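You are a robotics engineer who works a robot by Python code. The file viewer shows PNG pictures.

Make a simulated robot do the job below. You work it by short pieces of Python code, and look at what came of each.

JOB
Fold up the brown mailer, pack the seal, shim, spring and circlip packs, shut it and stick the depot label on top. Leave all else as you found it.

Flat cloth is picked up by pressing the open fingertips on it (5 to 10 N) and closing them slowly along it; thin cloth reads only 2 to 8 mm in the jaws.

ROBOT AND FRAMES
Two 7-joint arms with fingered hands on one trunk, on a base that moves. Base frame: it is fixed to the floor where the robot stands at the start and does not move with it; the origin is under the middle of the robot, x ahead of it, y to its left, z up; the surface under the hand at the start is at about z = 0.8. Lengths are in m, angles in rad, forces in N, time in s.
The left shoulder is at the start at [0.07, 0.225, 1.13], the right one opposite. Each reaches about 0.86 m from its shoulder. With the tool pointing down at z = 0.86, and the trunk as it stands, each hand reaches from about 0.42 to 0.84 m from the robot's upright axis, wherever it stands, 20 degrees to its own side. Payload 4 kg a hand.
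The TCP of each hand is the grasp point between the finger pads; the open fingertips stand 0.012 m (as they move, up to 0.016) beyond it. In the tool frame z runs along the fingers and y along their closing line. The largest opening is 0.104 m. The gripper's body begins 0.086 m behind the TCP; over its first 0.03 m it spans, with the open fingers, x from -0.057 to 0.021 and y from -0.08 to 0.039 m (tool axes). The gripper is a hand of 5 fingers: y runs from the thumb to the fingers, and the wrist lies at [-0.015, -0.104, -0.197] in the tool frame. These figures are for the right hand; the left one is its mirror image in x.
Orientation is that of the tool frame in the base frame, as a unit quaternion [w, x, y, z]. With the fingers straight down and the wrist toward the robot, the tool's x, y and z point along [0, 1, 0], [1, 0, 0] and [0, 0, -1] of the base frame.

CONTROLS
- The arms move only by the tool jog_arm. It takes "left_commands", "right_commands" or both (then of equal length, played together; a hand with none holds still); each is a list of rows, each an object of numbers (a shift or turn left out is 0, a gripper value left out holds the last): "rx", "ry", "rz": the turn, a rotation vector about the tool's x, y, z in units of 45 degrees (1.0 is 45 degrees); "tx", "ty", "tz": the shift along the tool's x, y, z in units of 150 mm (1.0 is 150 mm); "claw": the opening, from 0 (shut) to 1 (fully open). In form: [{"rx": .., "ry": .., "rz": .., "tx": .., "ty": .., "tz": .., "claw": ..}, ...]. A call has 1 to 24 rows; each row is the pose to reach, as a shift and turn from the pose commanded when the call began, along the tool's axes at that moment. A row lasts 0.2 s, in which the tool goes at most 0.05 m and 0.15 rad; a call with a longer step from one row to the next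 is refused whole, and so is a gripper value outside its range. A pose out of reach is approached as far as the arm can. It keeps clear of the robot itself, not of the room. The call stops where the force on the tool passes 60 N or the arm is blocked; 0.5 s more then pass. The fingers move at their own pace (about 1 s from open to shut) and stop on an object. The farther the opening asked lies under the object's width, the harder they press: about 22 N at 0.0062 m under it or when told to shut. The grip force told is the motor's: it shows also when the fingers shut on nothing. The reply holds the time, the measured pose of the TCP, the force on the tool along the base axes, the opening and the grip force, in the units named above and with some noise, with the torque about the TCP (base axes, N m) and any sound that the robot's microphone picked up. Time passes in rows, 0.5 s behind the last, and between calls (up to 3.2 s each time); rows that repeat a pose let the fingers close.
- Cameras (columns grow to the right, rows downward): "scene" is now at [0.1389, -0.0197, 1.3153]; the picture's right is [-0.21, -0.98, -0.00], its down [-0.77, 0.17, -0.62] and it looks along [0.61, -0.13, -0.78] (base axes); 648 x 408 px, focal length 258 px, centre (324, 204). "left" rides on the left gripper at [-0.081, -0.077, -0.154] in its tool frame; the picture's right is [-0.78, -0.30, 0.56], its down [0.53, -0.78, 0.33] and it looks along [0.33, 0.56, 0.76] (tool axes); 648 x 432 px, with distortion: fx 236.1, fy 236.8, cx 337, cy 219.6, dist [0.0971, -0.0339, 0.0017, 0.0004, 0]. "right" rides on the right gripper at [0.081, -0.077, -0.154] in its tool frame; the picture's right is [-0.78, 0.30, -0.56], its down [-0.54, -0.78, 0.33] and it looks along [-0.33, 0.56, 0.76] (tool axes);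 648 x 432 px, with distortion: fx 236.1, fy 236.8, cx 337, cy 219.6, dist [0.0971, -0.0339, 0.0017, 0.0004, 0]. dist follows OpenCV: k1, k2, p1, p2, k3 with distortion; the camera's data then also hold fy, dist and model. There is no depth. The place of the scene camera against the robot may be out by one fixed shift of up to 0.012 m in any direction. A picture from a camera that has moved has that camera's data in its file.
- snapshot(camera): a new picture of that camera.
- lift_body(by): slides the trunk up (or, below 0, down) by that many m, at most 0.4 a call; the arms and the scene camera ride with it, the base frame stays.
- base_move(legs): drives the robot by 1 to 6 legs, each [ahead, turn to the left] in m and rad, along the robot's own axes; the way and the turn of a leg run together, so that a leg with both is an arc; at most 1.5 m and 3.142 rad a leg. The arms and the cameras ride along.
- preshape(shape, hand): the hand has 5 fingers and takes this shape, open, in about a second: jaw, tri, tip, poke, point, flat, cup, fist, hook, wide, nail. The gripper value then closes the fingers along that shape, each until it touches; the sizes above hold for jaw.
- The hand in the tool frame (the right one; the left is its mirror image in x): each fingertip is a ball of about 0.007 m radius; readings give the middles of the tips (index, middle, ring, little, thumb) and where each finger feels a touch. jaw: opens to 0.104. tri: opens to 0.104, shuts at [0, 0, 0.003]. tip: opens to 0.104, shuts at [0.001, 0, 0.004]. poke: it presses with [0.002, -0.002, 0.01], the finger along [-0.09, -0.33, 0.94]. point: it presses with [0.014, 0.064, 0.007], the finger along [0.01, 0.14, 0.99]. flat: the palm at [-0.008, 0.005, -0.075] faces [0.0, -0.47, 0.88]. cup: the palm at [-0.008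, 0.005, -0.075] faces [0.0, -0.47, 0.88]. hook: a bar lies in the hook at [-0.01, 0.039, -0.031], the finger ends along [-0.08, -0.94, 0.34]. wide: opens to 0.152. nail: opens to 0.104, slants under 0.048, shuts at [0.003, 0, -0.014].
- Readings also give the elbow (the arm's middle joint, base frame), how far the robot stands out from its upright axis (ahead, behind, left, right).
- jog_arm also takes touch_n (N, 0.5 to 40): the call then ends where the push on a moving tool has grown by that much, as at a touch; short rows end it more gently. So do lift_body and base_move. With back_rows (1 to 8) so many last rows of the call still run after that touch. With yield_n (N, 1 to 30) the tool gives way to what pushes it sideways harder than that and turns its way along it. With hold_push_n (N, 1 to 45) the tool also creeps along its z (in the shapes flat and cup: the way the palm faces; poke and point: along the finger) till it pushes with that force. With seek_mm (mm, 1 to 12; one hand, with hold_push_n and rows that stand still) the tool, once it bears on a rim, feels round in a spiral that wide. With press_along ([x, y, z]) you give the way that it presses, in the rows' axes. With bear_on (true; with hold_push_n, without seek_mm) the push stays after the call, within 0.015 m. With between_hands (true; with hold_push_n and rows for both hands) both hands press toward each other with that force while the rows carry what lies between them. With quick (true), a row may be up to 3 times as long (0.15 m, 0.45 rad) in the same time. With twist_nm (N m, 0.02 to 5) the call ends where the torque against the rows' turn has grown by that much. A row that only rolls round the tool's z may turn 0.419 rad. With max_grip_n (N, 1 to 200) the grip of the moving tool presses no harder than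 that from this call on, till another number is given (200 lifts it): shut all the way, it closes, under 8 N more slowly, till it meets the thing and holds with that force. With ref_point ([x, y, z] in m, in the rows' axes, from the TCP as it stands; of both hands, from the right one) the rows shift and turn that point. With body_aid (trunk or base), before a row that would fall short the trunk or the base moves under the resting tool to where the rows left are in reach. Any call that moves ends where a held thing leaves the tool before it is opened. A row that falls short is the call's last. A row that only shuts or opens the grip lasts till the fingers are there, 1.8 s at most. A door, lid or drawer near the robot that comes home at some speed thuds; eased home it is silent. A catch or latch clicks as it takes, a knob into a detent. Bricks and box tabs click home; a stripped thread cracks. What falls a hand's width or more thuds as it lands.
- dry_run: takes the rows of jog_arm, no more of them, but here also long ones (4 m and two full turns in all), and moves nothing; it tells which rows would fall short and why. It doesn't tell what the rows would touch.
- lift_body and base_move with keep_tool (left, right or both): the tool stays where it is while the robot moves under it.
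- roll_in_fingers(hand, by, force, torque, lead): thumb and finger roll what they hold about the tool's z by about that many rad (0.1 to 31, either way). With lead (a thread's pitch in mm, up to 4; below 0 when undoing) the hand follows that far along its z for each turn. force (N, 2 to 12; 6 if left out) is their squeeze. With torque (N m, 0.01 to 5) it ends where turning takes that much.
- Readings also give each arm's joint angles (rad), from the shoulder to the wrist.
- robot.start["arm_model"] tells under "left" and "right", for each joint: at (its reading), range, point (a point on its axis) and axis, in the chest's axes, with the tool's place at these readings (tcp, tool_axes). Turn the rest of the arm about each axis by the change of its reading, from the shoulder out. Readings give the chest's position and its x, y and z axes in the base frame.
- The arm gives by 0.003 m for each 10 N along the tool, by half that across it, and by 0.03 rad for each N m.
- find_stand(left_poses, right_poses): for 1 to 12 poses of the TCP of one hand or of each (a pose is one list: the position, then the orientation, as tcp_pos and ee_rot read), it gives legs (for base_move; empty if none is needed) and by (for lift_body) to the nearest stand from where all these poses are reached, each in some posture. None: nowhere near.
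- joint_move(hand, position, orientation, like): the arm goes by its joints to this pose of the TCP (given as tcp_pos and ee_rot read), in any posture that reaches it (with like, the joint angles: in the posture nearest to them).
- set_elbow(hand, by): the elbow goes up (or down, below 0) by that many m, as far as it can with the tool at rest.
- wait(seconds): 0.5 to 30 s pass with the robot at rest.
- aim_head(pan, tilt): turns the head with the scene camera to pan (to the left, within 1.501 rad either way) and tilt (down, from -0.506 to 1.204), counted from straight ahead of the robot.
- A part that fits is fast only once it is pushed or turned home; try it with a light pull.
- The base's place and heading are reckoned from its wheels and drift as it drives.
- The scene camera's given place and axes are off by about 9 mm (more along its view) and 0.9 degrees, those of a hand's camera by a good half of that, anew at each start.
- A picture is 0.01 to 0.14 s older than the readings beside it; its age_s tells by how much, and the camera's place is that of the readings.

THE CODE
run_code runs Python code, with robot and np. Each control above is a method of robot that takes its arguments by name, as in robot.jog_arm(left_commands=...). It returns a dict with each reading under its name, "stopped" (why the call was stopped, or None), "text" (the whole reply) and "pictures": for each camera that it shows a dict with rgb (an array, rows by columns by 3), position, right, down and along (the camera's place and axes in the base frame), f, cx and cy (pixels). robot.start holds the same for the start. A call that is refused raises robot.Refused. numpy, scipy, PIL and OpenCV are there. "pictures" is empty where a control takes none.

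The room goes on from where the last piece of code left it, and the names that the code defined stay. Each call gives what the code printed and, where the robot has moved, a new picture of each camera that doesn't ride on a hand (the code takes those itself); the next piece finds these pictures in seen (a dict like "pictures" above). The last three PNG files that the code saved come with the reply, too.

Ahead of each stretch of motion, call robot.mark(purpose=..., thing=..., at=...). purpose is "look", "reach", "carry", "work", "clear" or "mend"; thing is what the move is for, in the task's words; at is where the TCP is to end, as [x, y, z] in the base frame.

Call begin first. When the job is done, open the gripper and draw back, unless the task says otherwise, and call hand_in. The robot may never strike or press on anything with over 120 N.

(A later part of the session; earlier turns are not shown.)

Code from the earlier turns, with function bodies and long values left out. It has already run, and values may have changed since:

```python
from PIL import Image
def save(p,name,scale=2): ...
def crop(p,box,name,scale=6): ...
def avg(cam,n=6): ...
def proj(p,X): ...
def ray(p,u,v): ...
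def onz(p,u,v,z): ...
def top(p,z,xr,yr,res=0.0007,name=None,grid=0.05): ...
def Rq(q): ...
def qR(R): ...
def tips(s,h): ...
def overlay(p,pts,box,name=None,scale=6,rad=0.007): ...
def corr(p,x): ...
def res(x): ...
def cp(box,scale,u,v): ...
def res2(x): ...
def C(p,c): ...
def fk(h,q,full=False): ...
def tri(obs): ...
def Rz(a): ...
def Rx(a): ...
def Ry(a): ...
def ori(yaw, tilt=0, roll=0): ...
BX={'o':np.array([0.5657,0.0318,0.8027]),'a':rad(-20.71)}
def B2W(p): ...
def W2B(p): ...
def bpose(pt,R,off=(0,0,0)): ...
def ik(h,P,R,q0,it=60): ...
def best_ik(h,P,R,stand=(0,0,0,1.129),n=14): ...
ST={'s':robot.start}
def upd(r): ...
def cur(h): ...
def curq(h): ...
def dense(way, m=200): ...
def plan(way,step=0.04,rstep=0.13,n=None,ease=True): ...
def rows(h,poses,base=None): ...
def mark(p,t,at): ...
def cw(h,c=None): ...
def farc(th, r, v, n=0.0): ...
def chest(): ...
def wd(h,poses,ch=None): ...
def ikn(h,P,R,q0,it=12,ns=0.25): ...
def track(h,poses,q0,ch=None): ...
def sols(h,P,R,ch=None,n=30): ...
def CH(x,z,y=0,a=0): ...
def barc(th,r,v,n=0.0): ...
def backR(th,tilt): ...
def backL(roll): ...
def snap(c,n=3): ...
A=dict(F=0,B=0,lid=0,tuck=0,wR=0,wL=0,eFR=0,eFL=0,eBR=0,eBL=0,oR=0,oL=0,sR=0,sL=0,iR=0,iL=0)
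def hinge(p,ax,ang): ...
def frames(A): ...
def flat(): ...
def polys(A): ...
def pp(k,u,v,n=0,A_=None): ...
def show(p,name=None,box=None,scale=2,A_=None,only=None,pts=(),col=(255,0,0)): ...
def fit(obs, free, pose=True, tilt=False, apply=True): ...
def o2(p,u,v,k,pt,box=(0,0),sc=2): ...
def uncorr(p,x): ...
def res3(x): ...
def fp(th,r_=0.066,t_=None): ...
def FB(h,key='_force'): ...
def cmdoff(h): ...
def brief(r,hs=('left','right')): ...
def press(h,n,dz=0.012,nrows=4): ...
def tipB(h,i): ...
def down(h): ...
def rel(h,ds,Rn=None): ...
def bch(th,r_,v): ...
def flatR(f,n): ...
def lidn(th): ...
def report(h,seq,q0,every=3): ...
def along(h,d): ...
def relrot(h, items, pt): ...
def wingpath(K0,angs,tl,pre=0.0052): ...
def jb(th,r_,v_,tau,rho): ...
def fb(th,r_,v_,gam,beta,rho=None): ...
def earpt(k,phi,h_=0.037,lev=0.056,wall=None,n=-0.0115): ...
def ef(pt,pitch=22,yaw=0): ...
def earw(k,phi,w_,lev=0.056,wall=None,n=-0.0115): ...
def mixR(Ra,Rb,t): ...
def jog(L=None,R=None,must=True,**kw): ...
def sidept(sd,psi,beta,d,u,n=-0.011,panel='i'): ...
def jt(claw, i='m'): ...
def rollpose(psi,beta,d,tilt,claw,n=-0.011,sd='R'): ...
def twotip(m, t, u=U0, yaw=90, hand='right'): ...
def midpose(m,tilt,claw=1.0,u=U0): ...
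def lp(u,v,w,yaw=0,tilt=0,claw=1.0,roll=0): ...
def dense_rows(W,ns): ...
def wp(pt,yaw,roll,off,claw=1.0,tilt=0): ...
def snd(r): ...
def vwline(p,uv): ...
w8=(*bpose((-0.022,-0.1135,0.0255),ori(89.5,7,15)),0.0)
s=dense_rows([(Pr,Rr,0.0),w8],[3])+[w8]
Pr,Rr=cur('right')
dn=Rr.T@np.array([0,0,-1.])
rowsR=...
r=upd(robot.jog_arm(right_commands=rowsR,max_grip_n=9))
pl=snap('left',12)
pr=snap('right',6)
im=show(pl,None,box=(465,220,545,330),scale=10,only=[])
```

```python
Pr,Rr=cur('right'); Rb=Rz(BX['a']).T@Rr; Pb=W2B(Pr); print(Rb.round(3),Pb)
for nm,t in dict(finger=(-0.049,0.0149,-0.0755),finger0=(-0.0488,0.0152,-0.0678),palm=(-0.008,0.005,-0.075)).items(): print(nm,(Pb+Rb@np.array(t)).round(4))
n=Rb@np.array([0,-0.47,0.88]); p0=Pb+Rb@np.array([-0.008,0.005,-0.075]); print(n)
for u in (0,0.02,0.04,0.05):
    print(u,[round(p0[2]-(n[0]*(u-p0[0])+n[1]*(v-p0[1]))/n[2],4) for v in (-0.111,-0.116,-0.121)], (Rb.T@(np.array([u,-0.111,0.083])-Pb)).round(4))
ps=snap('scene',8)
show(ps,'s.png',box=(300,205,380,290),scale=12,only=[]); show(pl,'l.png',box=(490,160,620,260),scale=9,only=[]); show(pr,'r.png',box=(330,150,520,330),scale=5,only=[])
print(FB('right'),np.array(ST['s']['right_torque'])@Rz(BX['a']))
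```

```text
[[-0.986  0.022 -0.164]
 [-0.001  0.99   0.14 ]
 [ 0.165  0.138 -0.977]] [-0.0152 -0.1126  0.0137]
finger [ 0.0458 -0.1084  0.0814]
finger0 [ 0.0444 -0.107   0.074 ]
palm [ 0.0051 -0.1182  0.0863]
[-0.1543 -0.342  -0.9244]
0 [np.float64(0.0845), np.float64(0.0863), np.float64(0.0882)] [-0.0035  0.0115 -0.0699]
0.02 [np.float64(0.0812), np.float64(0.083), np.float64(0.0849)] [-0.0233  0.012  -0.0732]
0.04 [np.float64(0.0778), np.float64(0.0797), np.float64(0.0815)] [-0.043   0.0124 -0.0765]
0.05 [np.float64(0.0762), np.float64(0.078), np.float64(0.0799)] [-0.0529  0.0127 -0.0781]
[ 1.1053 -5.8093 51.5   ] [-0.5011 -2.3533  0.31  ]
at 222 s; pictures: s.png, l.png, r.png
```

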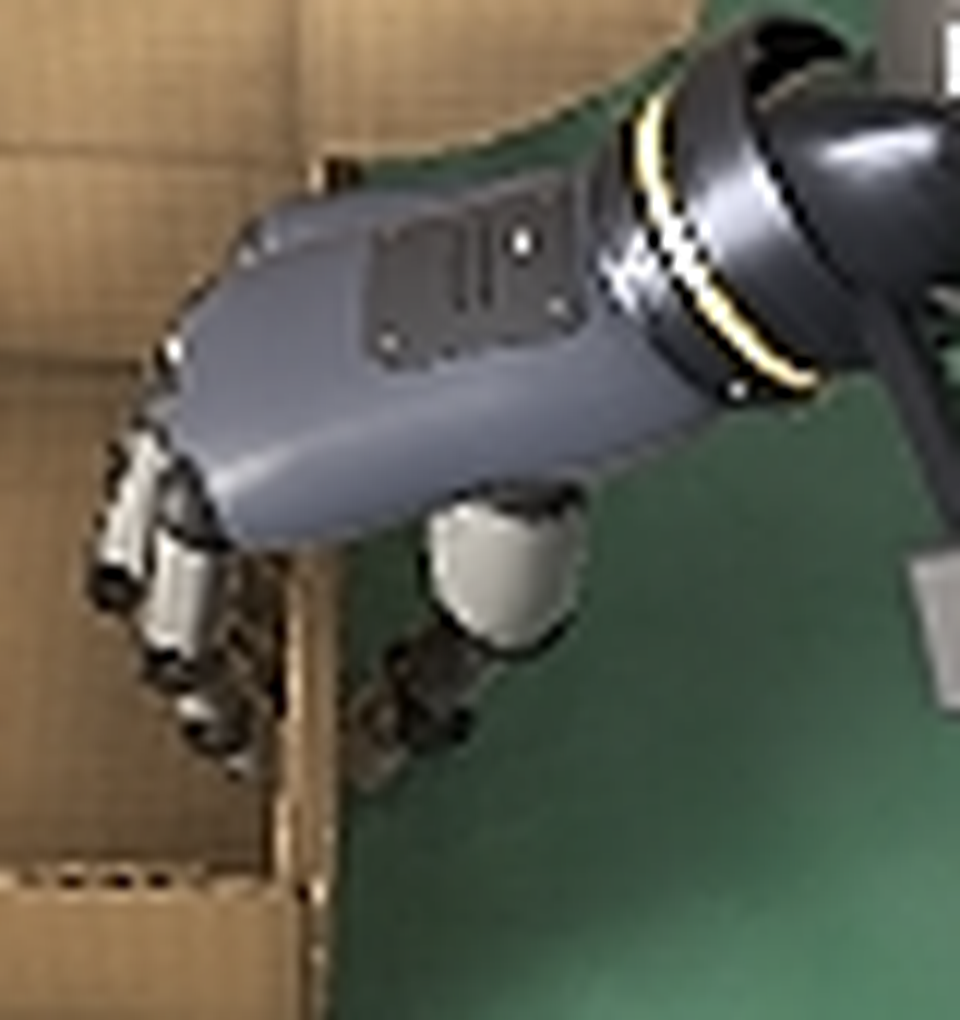

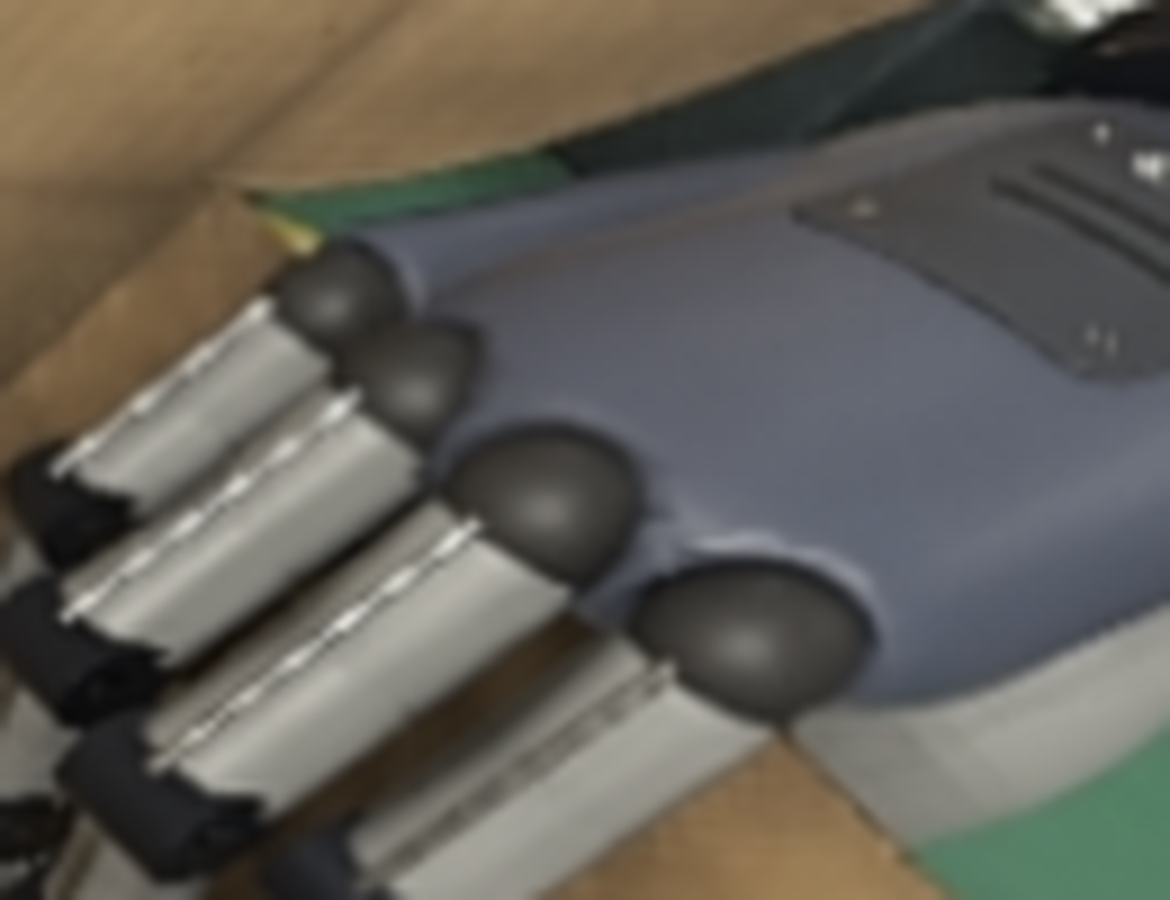

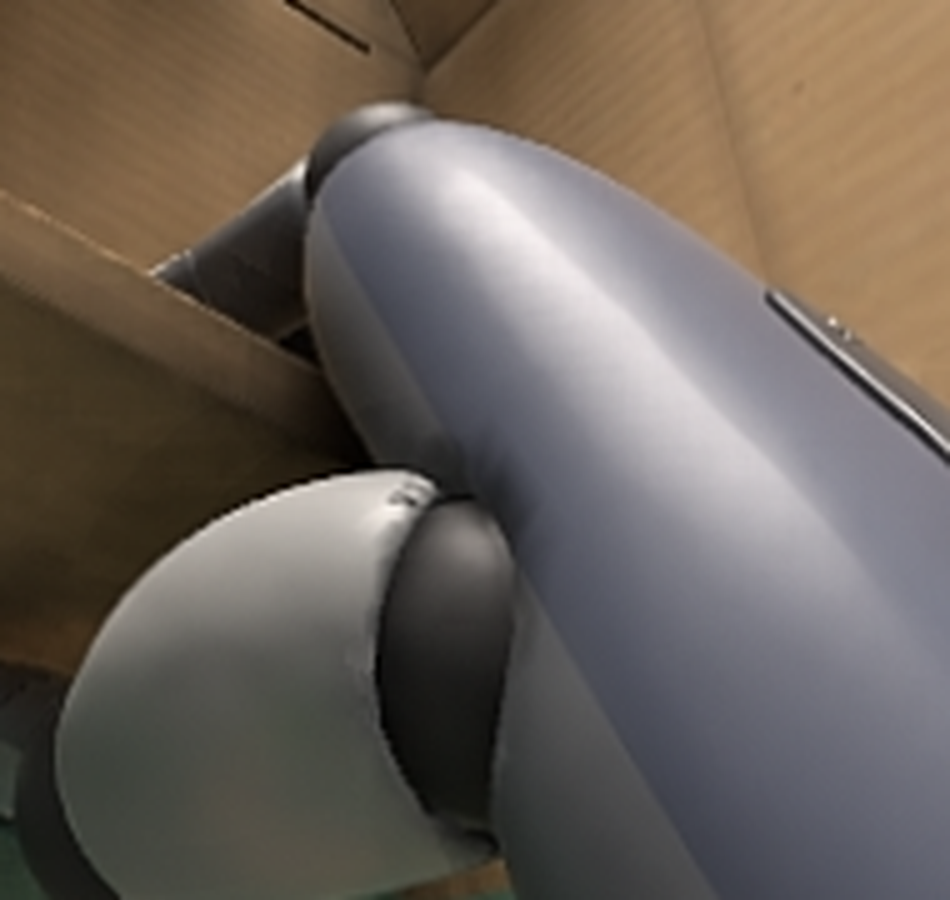

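```python
Pr,Rr=cur('right'); dn=Rr.T@np.array([0,0,-1.])
mark('work','mailer right inner wall, check the hold',Pr)
rowsR=[dict(tx=float(dn[0]*d/0.15),ty=float(dn[1]*d/0.15),tz=float(dn[2]*d/0.15),claw=0.22) for d in (-0.004,-0.008,-0.008,-0.008)]
r=upd(robot.jog_arm(right_commands=rowsR)); brief(r,['right']); snd(r)
print(ST['s']['right_grasp_force'],np.array(ST['s']['right_torque'])@Rz(BX['a']))
print(W2B(tips(ST['s'],'right')).round(4))
pl=snap('left',12); pr=snap('right',6)
im=show(pl,None,box=(465,220,545,330),scale=10,only=[]); Image.fromarray(np.clip(im.astype(float)*2.0,0,255).astype(np.uint8)).save('l.png')
show(pr,'r.png',box=(250,145,310,195),scale=16,only=[])
```

```text
t 223.0 stopped: 
  right W [ 0.5006 -0.0746  0.8166] B [-0.0171 -0.111   0.0133] FB [ 0.8  2.1 34.3] w 0.0227 q [ 0.14  0.46 -0.43  1.93  1.13 -1.35 -0.67] elb [ 0.25 -0.36  0.93]
  * left_mean force [0.59, 0.29, 0.04]
  * left_touch [[-0.0068, 0.0641, -0.0251], None, None, None, [-0.0004, -0.0506, -0.0304]]
  * right_mean force [1.27, 1.7, 33.7]
SOUND: []
0.0 [-0.3204 -2.0166  0.15  ]
[[-0.0232 -0.0928  0.0122]
 [-0.0059 -0.0921  0.0094]
 [ 0.0114 -0.0929  0.0108]
 [ 0.0301 -0.0926  0.0196]
 [-0.0182 -0.1308  0.0077]]
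at 223 s; pictures: scene, l.png, r.png
```

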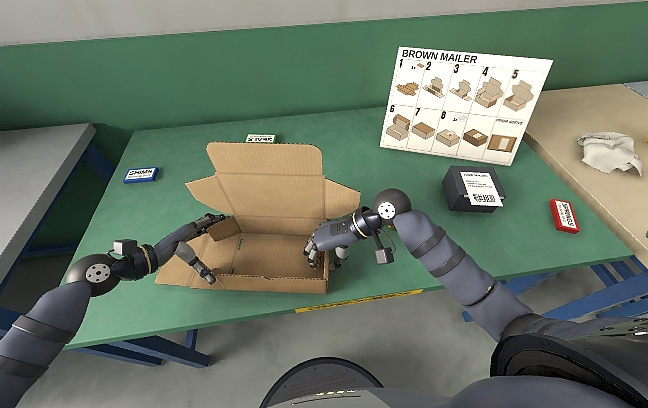

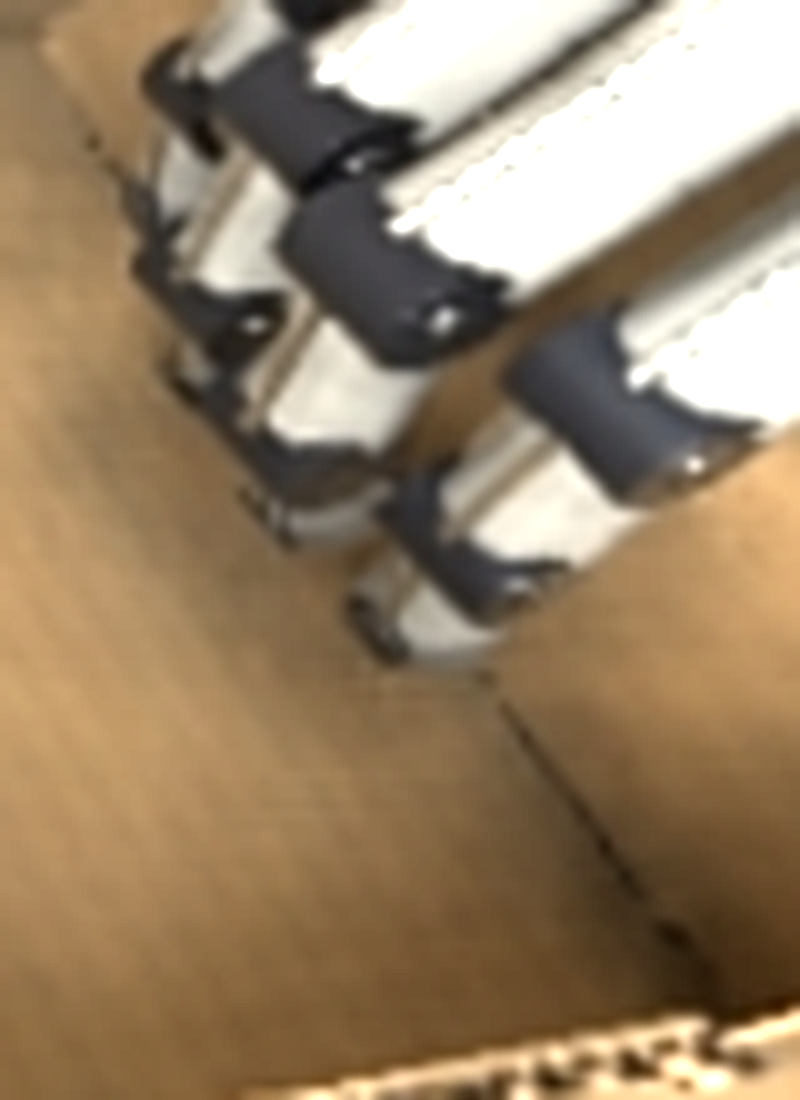

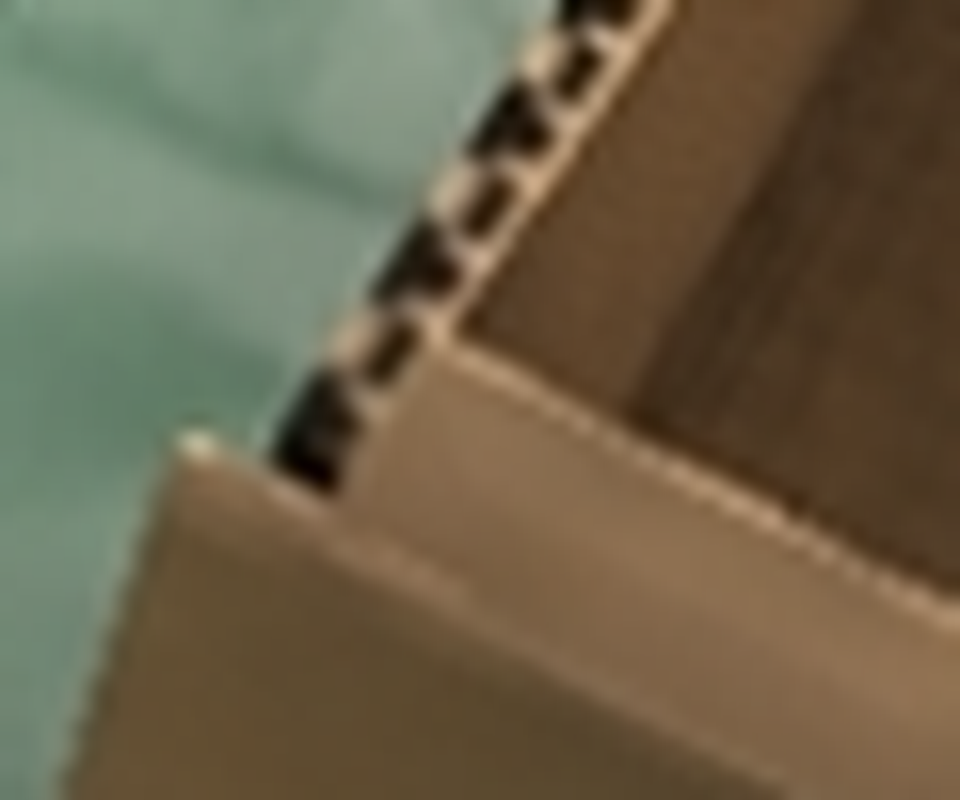

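```python
Pr,Rr=cur('right'); ev=Rz(BX['a'])@[0,1,0]
def trow(d,claw): t=Rr.T@np.array(d)/0.15; return dict(tx=float(t[0]),ty=float(t[1]),tz=float(t[2]),claw=claw)
up=np.array([0,0,1.])
mark('work','mailer right inner wall, top down',Pr+ev*0.008)
r=upd(robot.jog_arm(right_commands=[trow(up*0.012,0.3),trow(up*0.022,0.38),trow(up*0.024+ev*0.005,0.38),trow(up*0.022+ev*0.009,0.38)])); brief(r,['right']); snd(r)
pl=snap('left',6)
im=show(pl,None,box=(465,220,545,330),scale=10,only=[]); Image.fromarray(np.clip(im.astype(float)*2.0,0,255).astype(np.uint8)).save('l.png')
print(W2B(tips(ST['s'],'right')).round(4))
```

```text
t 224.2 stopped: 
  right W [ 0.4994 -0.0684  0.8207] B [-0.0198 -0.1053  0.0174] FB [-0.3  0.2  3.7] w 0.038 q [ 0.17  0.44 -0.44  1.91  1.16 -1.39 -0.62] elb [ 0.26 -0.36  0.93]
  * left_touch [[-0.0069, 0.0648, -0.0255], None, None, None, [-0.0029, -0.0698, -0.0052]]
SOUND: []
[[-0.0254 -0.0775  0.0177]
 [-0.0089 -0.0774  0.0146]
 [ 0.008  -0.0791  0.0133]
 [ 0.0252 -0.0777  0.0224]
 [-0.0213 -0.1316  0.0118]]
at 224 s; pictures: scene, l.png
```

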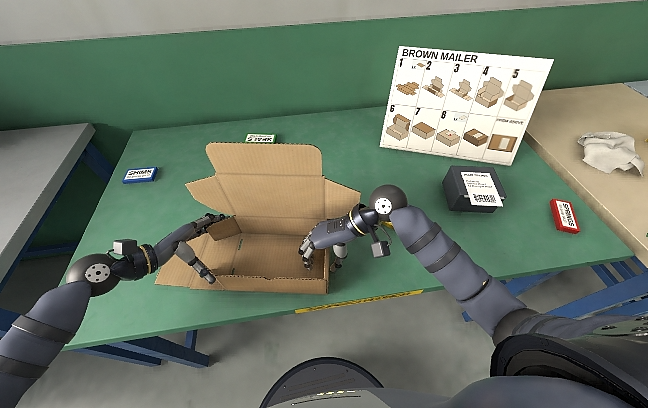

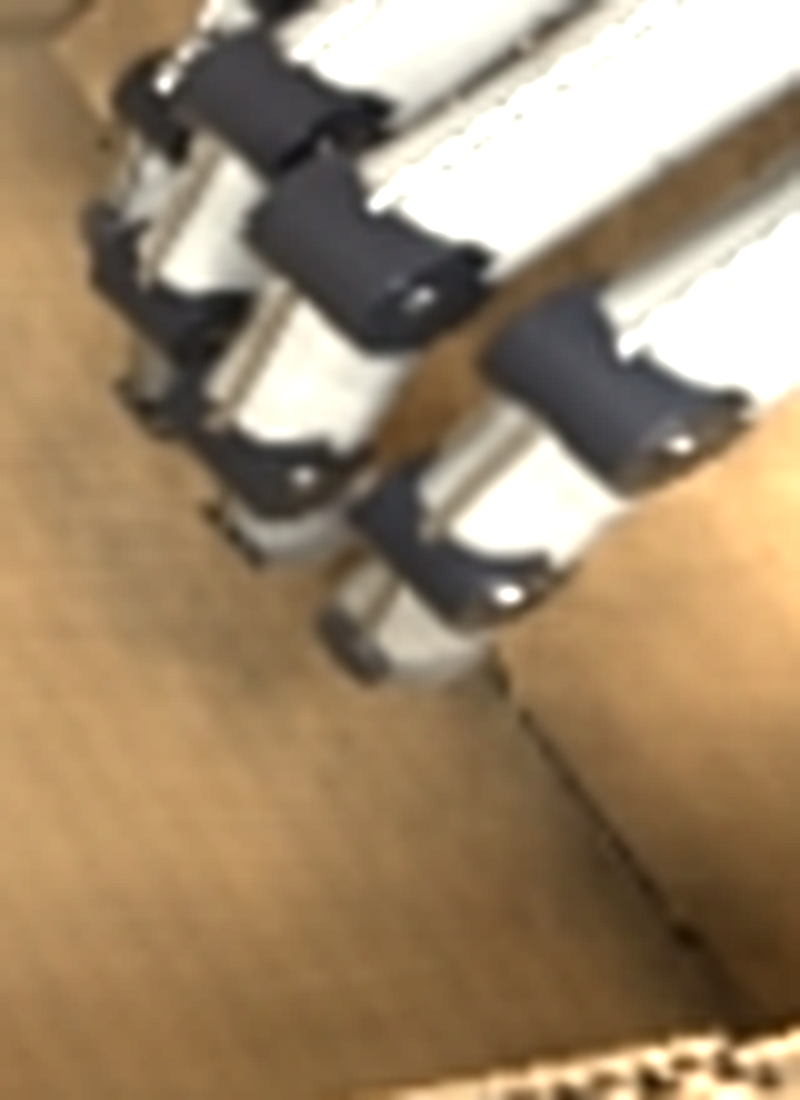

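```python
Pr,Rr=cur('right'); dn=(Rr.T@np.array([0,0,-1.])).tolist()
r=upd(robot.jog_arm(right_commands=[{'claw':0.38}]*7,hold_push_n=42,press_along=dn)); brief(r,['right']); snd(r)
tq=np.array(ST['s']['right_torque'])@Rz(BX['a']); F=FB('right'); Pb=W2B(cur('right')[0]); rw=0.083-Pb[2]
print(tq,F,'cop v',Pb[1]+(tq[0]+rw*F[1])/F[2],'cop u',Pb[0]+(rw*F[0]-tq[1])/F[2])
print(W2B(tips(ST['s'],'right')).round(4))
pl=snap('left',12); pr=snap('right',6)
im=show(pl,None,box=(465,220,545,330),scale=10,only=[]); Image.fromarray(np.clip(im.astype(float)*2.0,0,255).astype(np.uint8)).save('l.png')
show(pr,'r.png',box=(240,155,300,205),scale=16,only=[])
```

```text
t 225.7 stopped: 
  right W [ 0.5019 -0.0677  0.8148] B [-0.0176 -0.104   0.0115] FB [-0.5 -2.7 42.4] w 0.0412 q [ 0.16  0.44 -0.45  1.91  1.12 -1.35 -0.65] elb [ 0.26 -0.36  0.93]
  * left_mean force [0.58, 0.59, 0.02]
  * left_touch [[-0.0071, 0.0653, -0.0254], None, None, None, [0.0001, -0.0516, -0.0309]]
  * right_mean force [-0.26, -2.11, 27.65]
  * right_touch [None, None, None, None, [-0.0039, -0.0292, 0.0107]]
SOUND: []
[-0.7266 -1.451  -0.05  ] [-0.5287 -2.7222 42.4   ] cop v -0.12567977538193037 cop u 0.015767178215167432
[[-0.023  -0.0762  0.0114]
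 [-0.0064 -0.0762  0.0092]
 [ 0.0105 -0.0779  0.0089]
 [ 0.0282 -0.0778  0.0183]
 [-0.0208 -0.1298  0.0056]]
at 226 s; pictures: scene, l.png, r.png
```

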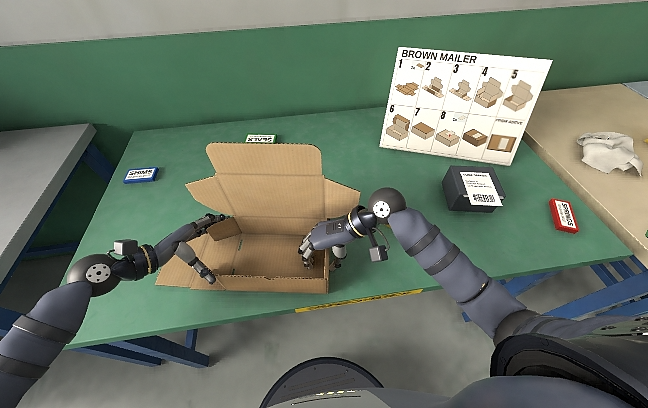

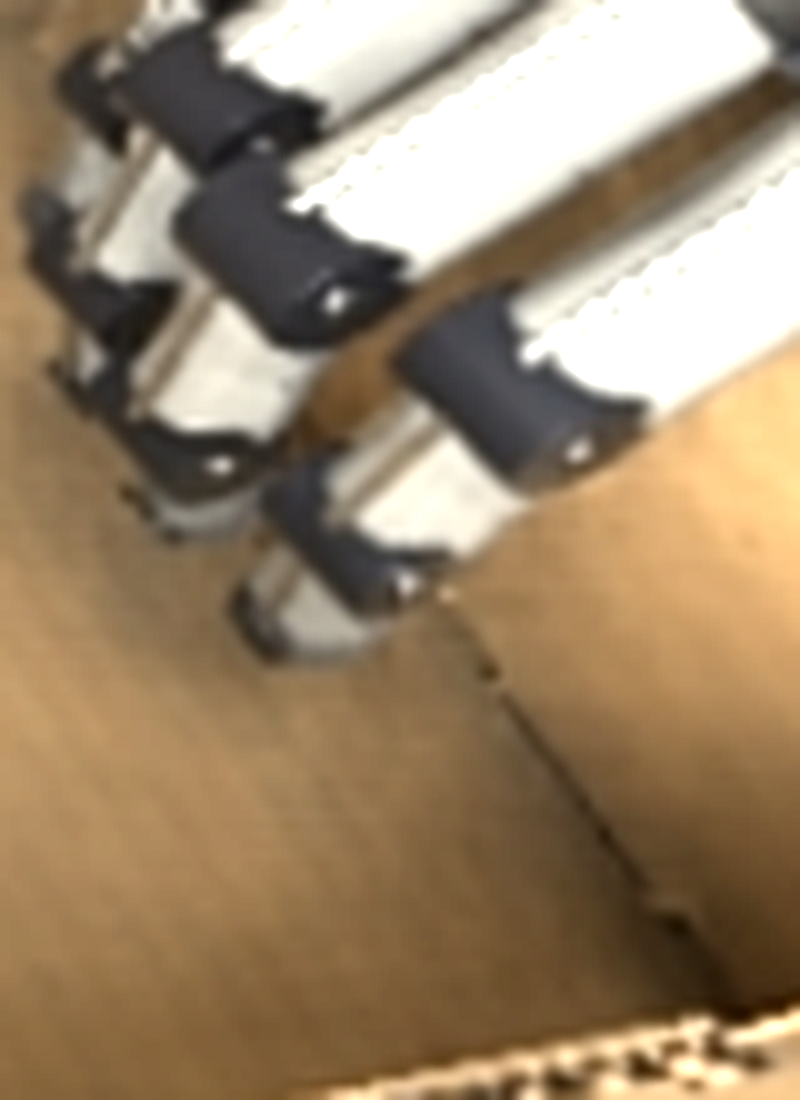

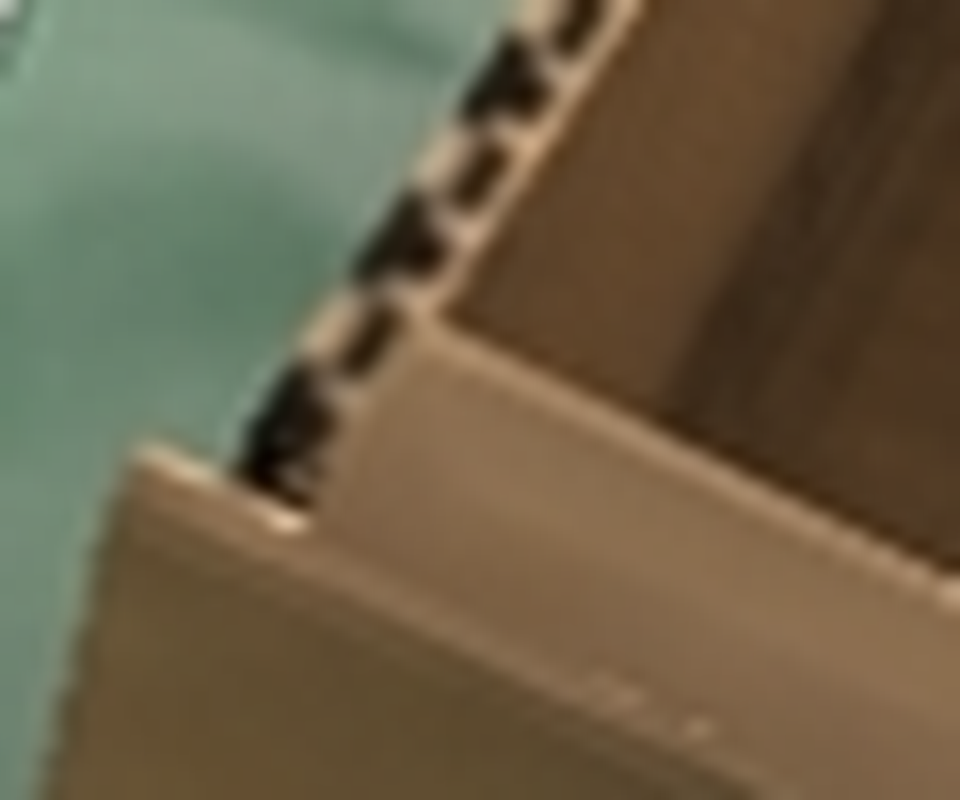

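```python
Pr,Rr=cur('right'); off=cmdoff('right')
def rp(u,v,w,yaw=90,tilt=0,claw=0.0,roll=0): P,R=bpose((u,v,w),ori(yaw,tilt,roll)); return (P,R,claw)
a=[(Pr+off,Rr,0.38),rp(-0.02,-0.108,0.025,90,7,0.4,11),rp(-0.018,-0.114,0.06,90,2,0.4,4),rp(-0.015,-0.117,0.104,90,-10,0.3,0),rp(-0.015,-0.1175,0.106,90,-10,0.0,0)]
s=plan(a[:-1],step=0.02)+[a[-1]]*2
mark('reach','mailer right inner wall, top edge',a[-1][0])
r=jog(R=s,max_grip_n=200); snd(r)
print(W2B(tips(ST['s'],'right')).round(4))
ps=snap('scene',6); pl=snap('left',12); pr=snap('right',6)
show(pl,'l.png',box=(440,160,648,350),scale=6); show(pr,'r.png',box=(170,170,400,370),scale=5); show(ps,'s.png',box=(220,180,380,310),scale=8)
```

```text
t 228.2 stopped: 
  right W [ 0.5083 -0.0827  0.91  ] B [-0.0076 -0.1168  0.1067] FB [-0.4  0.7 -0.4] w 0.0092 q [ 0.48  0.44 -0.59  2.12  1.   -1.75 -0.3 ] elb [ 0.34 -0.36  0.96]
  * left_touch [[-0.0071, 0.0636, -0.0264], None, None, None, [-0.0005, -0.0516, -0.0307]]
SOUND: []
[[-0.0129 -0.1068  0.1008]
 [ 0.0031 -0.1072  0.1005]
 [ 0.02   -0.1112  0.1027]
 [ 0.0365 -0.1056  0.1142]
 [-0.0079 -0.1286  0.1059]]
at 228 s; pictures: scene, l.png, r.png, s.png
```

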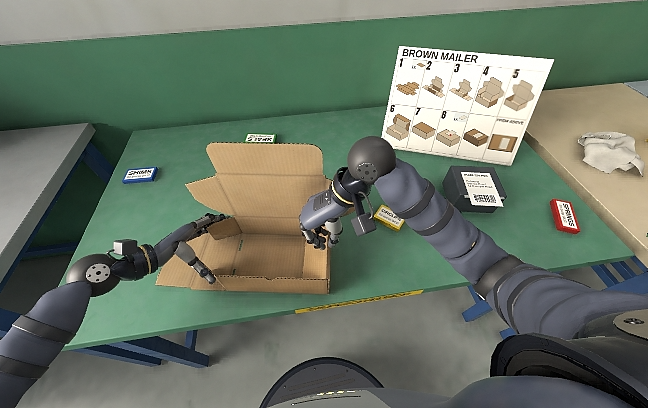

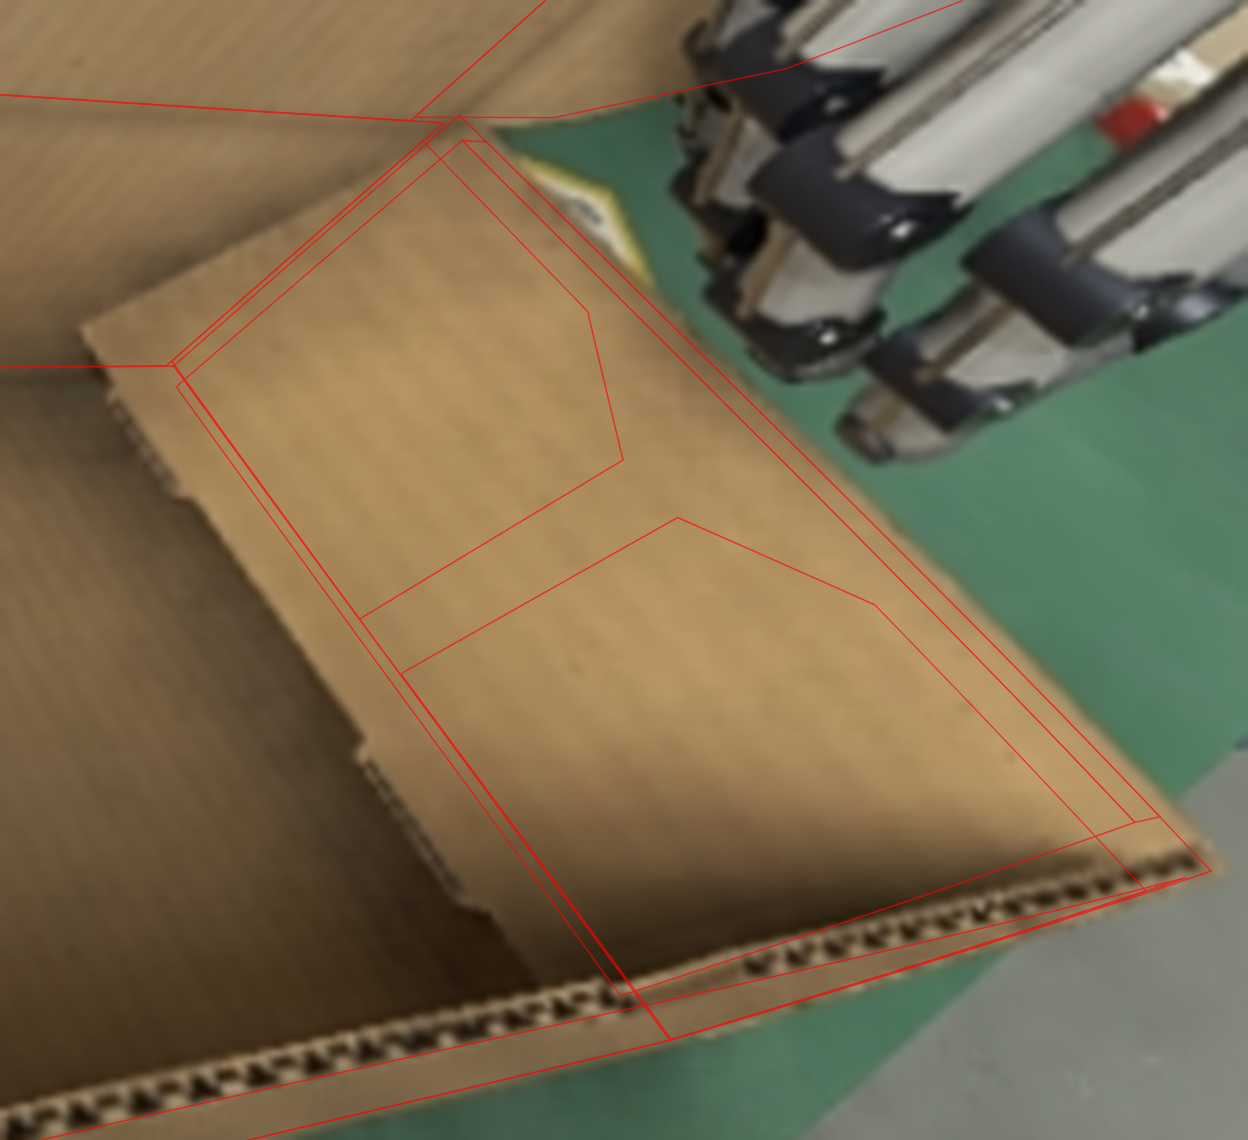

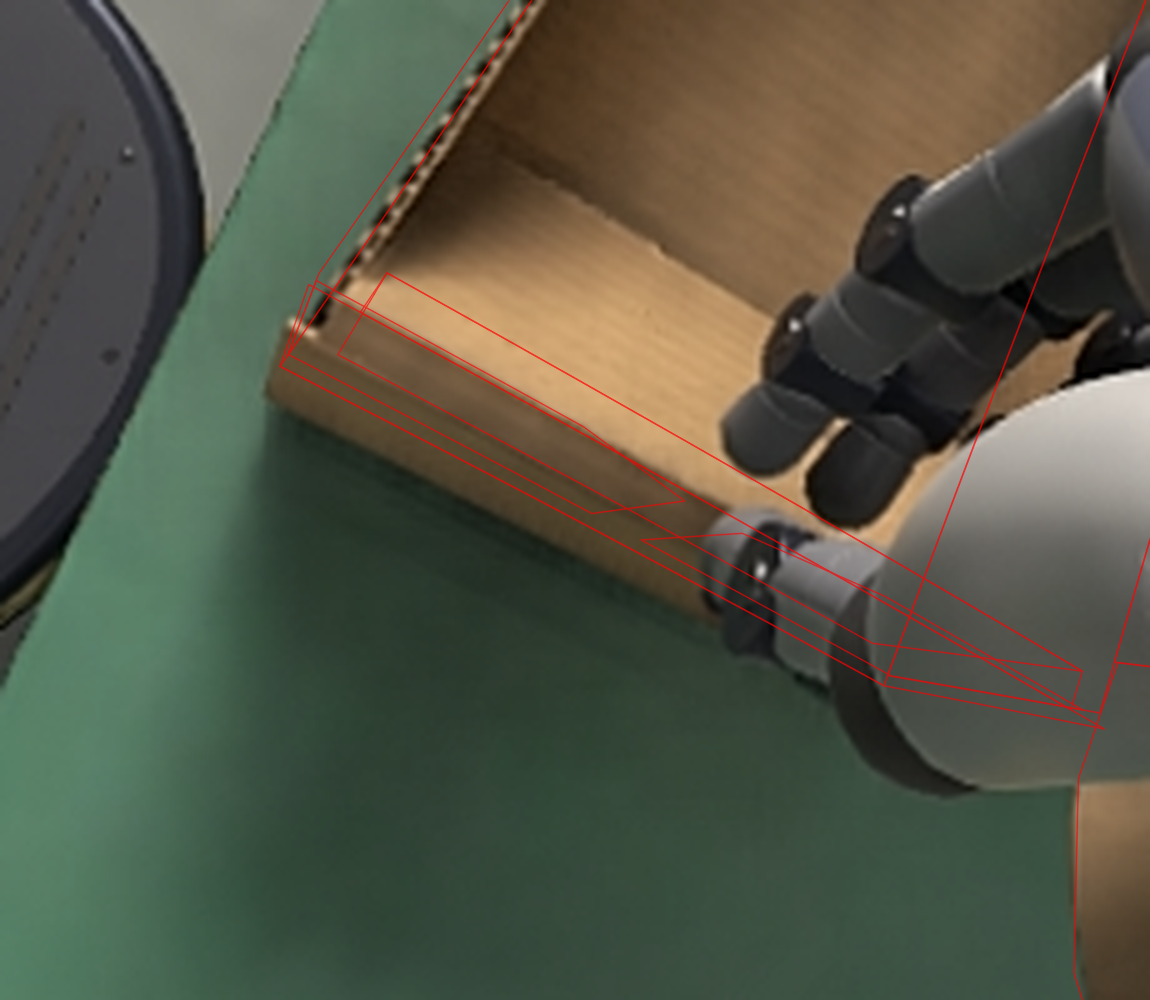

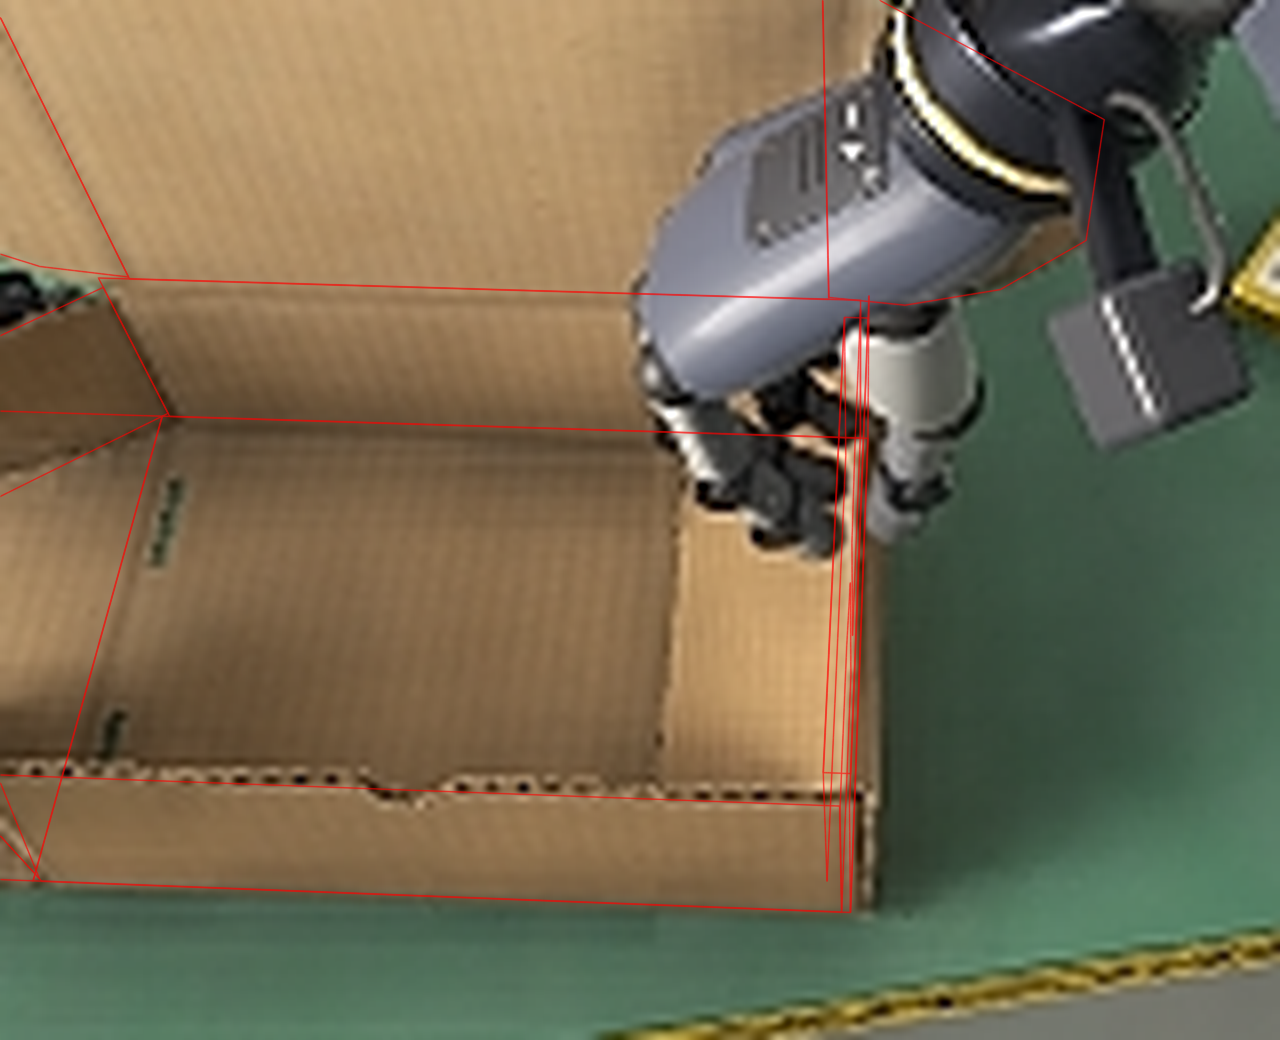

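```python
bs=(220,180)
obs=[o2(ps,176,480,'base',(0.056,0.1117),bs,8),o2(ps,156,566,'base',(0.025,0.1117),bs,8),o2(ps,117,712,'base',(-0.025,0.1117),bs,8),o2(ps,875,910,'base',(-0.081,-0.120,-0.002),bs,8),
o2(pr,266,393,'base',(-0.081,-0.120,-0.002),(170,170),5),o2(pr,287,320,'oR',(-0.081,-0.202,-0.001),(170,170),5),o2(pl,1225,868,'oR',(-0.081,-0.202,-0.001),(440,160),6),
o2(pl,81,328,'iR',(0.072,-0.289,-0.003),(440,160),6),o2(pr,350,285,'iR',(-0.075,-0.208,-0.002),(170,170),5),o2(ps,113,290,'B',(0.154,0.1155),bs,8),o2(ps,660,742,'iR',(-0.055,-0.292,-0.002),bs,8)]
A.update(sR=55,iR=95)
x=fit(obs,['B','oR','sR','iR'])
print(W2B(tips(ST['s'],'left')).round(4))
b0=rp(-0.03,-0.105,0.108,90,-2,0.55,8); b1=rp(-0.05,-0.099,0.075,90,5,0.66,18); b2=rp(-0.05,-0.099,0.038,90,5,0.66,24); b3=rp(-0.05,-0.1148,0.035,90,0,0.0,25)
for w in (b2,b3): print(W2B(w[0]+w[1]@jt(w[2])),W2B(w[0]+w[1]@jt(w[2],'t')),W2B(w[0]+w[1]@np.array([-0.055,0.004,-0.078])),W2B(w[0]+w[1]@np.array([-0.015,-0.104,-0.197])))
s=plan([cw('right',0.0),b0,b1,b2],step=0.025)
T=report('right',s+[b3],ST['s']['right_joint angles'],every=2)
print(polys(A)['iR'].round(3),polys(A)['wR'].round(3))
```

```text
shift [ 0.0003 -0.0035 -0.    ] yaw,pitch,roll [ 0.9 -0.   0. ] {'B': np.float64(90.4), 'oR': np.float64(89.9), 'sR': np.float64(42.0), 'iR': np.float64(100.4)} res [-0.5 -0.6 -0.7 -0.6 -0.5 -0.3 -0.3  0.6 -1.3  0.5 -0.4 -0.7  2.2 -0.9 -0.3 -3.3  1.5  0.3 -0.5 -0.1  0.7  5.9]
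[[ 0.0741  0.1338  0.067 ]
 [ 0.0728  0.1429  0.0516]
 [ 0.073   0.1559  0.0413]
 [ 0.0644  0.1786  0.039 ]
 [-0.0783  0.1297  0.0608]]
[-0.0404 -0.057   0.0333] [-0.0525 -0.1404  0.0324] [ 0.032  -0.1018  0.0869] [ 0.0398 -0.2198  0.2029]
[-0.042  -0.1073  0.0269] [-0.0511 -0.1223  0.0327] [ 0.0328 -0.1108  0.0824] [ 0.0469 -0.2188  0.2072]
0 [ 0.49  0.51 -0.64  2.13  1.08 -1.64 -0.27] err 0.000 m 0.37 [ 0.34 -0.38  0.97] 0.35
2 [ 0.41  0.61 -0.65  2.11  1.25 -1.41 -0.29] err 0.000 m 0.41 [ 0.32 -0.4   0.97] 0.35
4 [ 0.37  0.63 -0.7   1.95  1.38 -1.28 -0.41] err 0.000 m 0.57 [ 0.3  -0.41  0.97] 0.39
6 [ 0.43  0.66 -0.78  1.89  1.43 -1.31 -0.41] err 0.000 m 0.62 [ 0.32 -0.41  0.98] 0.41
[[-0.07  -0.114  0.088]
 [ 0.07  -0.114  0.088]
 [ 0.07  -0.064  0.024]
 [-0.07  -0.064  0.024]] [[ 0.077 -0.106  0.082]
 [ 0.07  -0.129  0.09 ]
 [ 0.061 -0.155  0.112]
 [ 0.054 -0.176  0.146]
 [ 0.054 -0.176  0.197]
 [ 0.076 -0.106  0.224]]
at 228 s; pictures: none, as the robot has not moved
```

```python
b0=rp(-0.03,-0.105,0.11,90,-2,0.6,8); b1=rp(-0.052,-0.097,0.078,90,5,0.7,17); b2=rp(-0.053,-0.097,0.042,90,5,0.7,22); b3=rp(-0.053,-0.1148,0.036,90,0,0.0,22)
s=plan([cw('right',0.3),b0,b1,b2],n=8)
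mark('mend','mailer right inner wall',b2[0])
r=jog(L=[cw('left',0.97)],R=s,must=False); snd(r)
print(W2B(tips(ST['s'],'right')).round(4))
ps=snap('scene',6); pl=snap('left',8); pr=snap('right',6)
show(pl,'l.png',box=(300,130,648,400),scale=4); show(pr,'r.png',box=(170,110,400,330),scale=5); show(ps,'s.png',box=(170,130,400,310),scale=6)
```

```text
t 231.2 stopped: 
  left W [0.5723 0.1475 0.8582] B [-0.0032  0.1255  0.0549] FB [-0.5  0.3  0.2] w 0.1448 q [ 0.06  0.84 -0.41  1.87  1.52 -0.67  0.25] elb [0.23 0.46 0.99]
  right W [ 0.4704 -0.0572  0.843 ] B [-0.0534 -0.0976  0.0397] FB [ 0.  -0.6 -0.3] w 0.0754 q [ 0.2   0.43 -0.46  1.95  1.22 -1.51 -0.49] elb [ 0.27 -0.36  0.93]
  * left_touch [[-0.0061, 0.0663, -0.0257], None, None, None, [-0.0011, -0.0506, -0.0286]]
SOUND: []
[[-0.0595 -0.0546  0.0417]
 [-0.0428 -0.0543  0.0356]
 [-0.0259 -0.0546  0.0322]
 [-0.0079 -0.0547  0.0395]
 [-0.0563 -0.1417  0.033 ]]
at 231 s; pictures: scene, l.png, r.png, s.png
```

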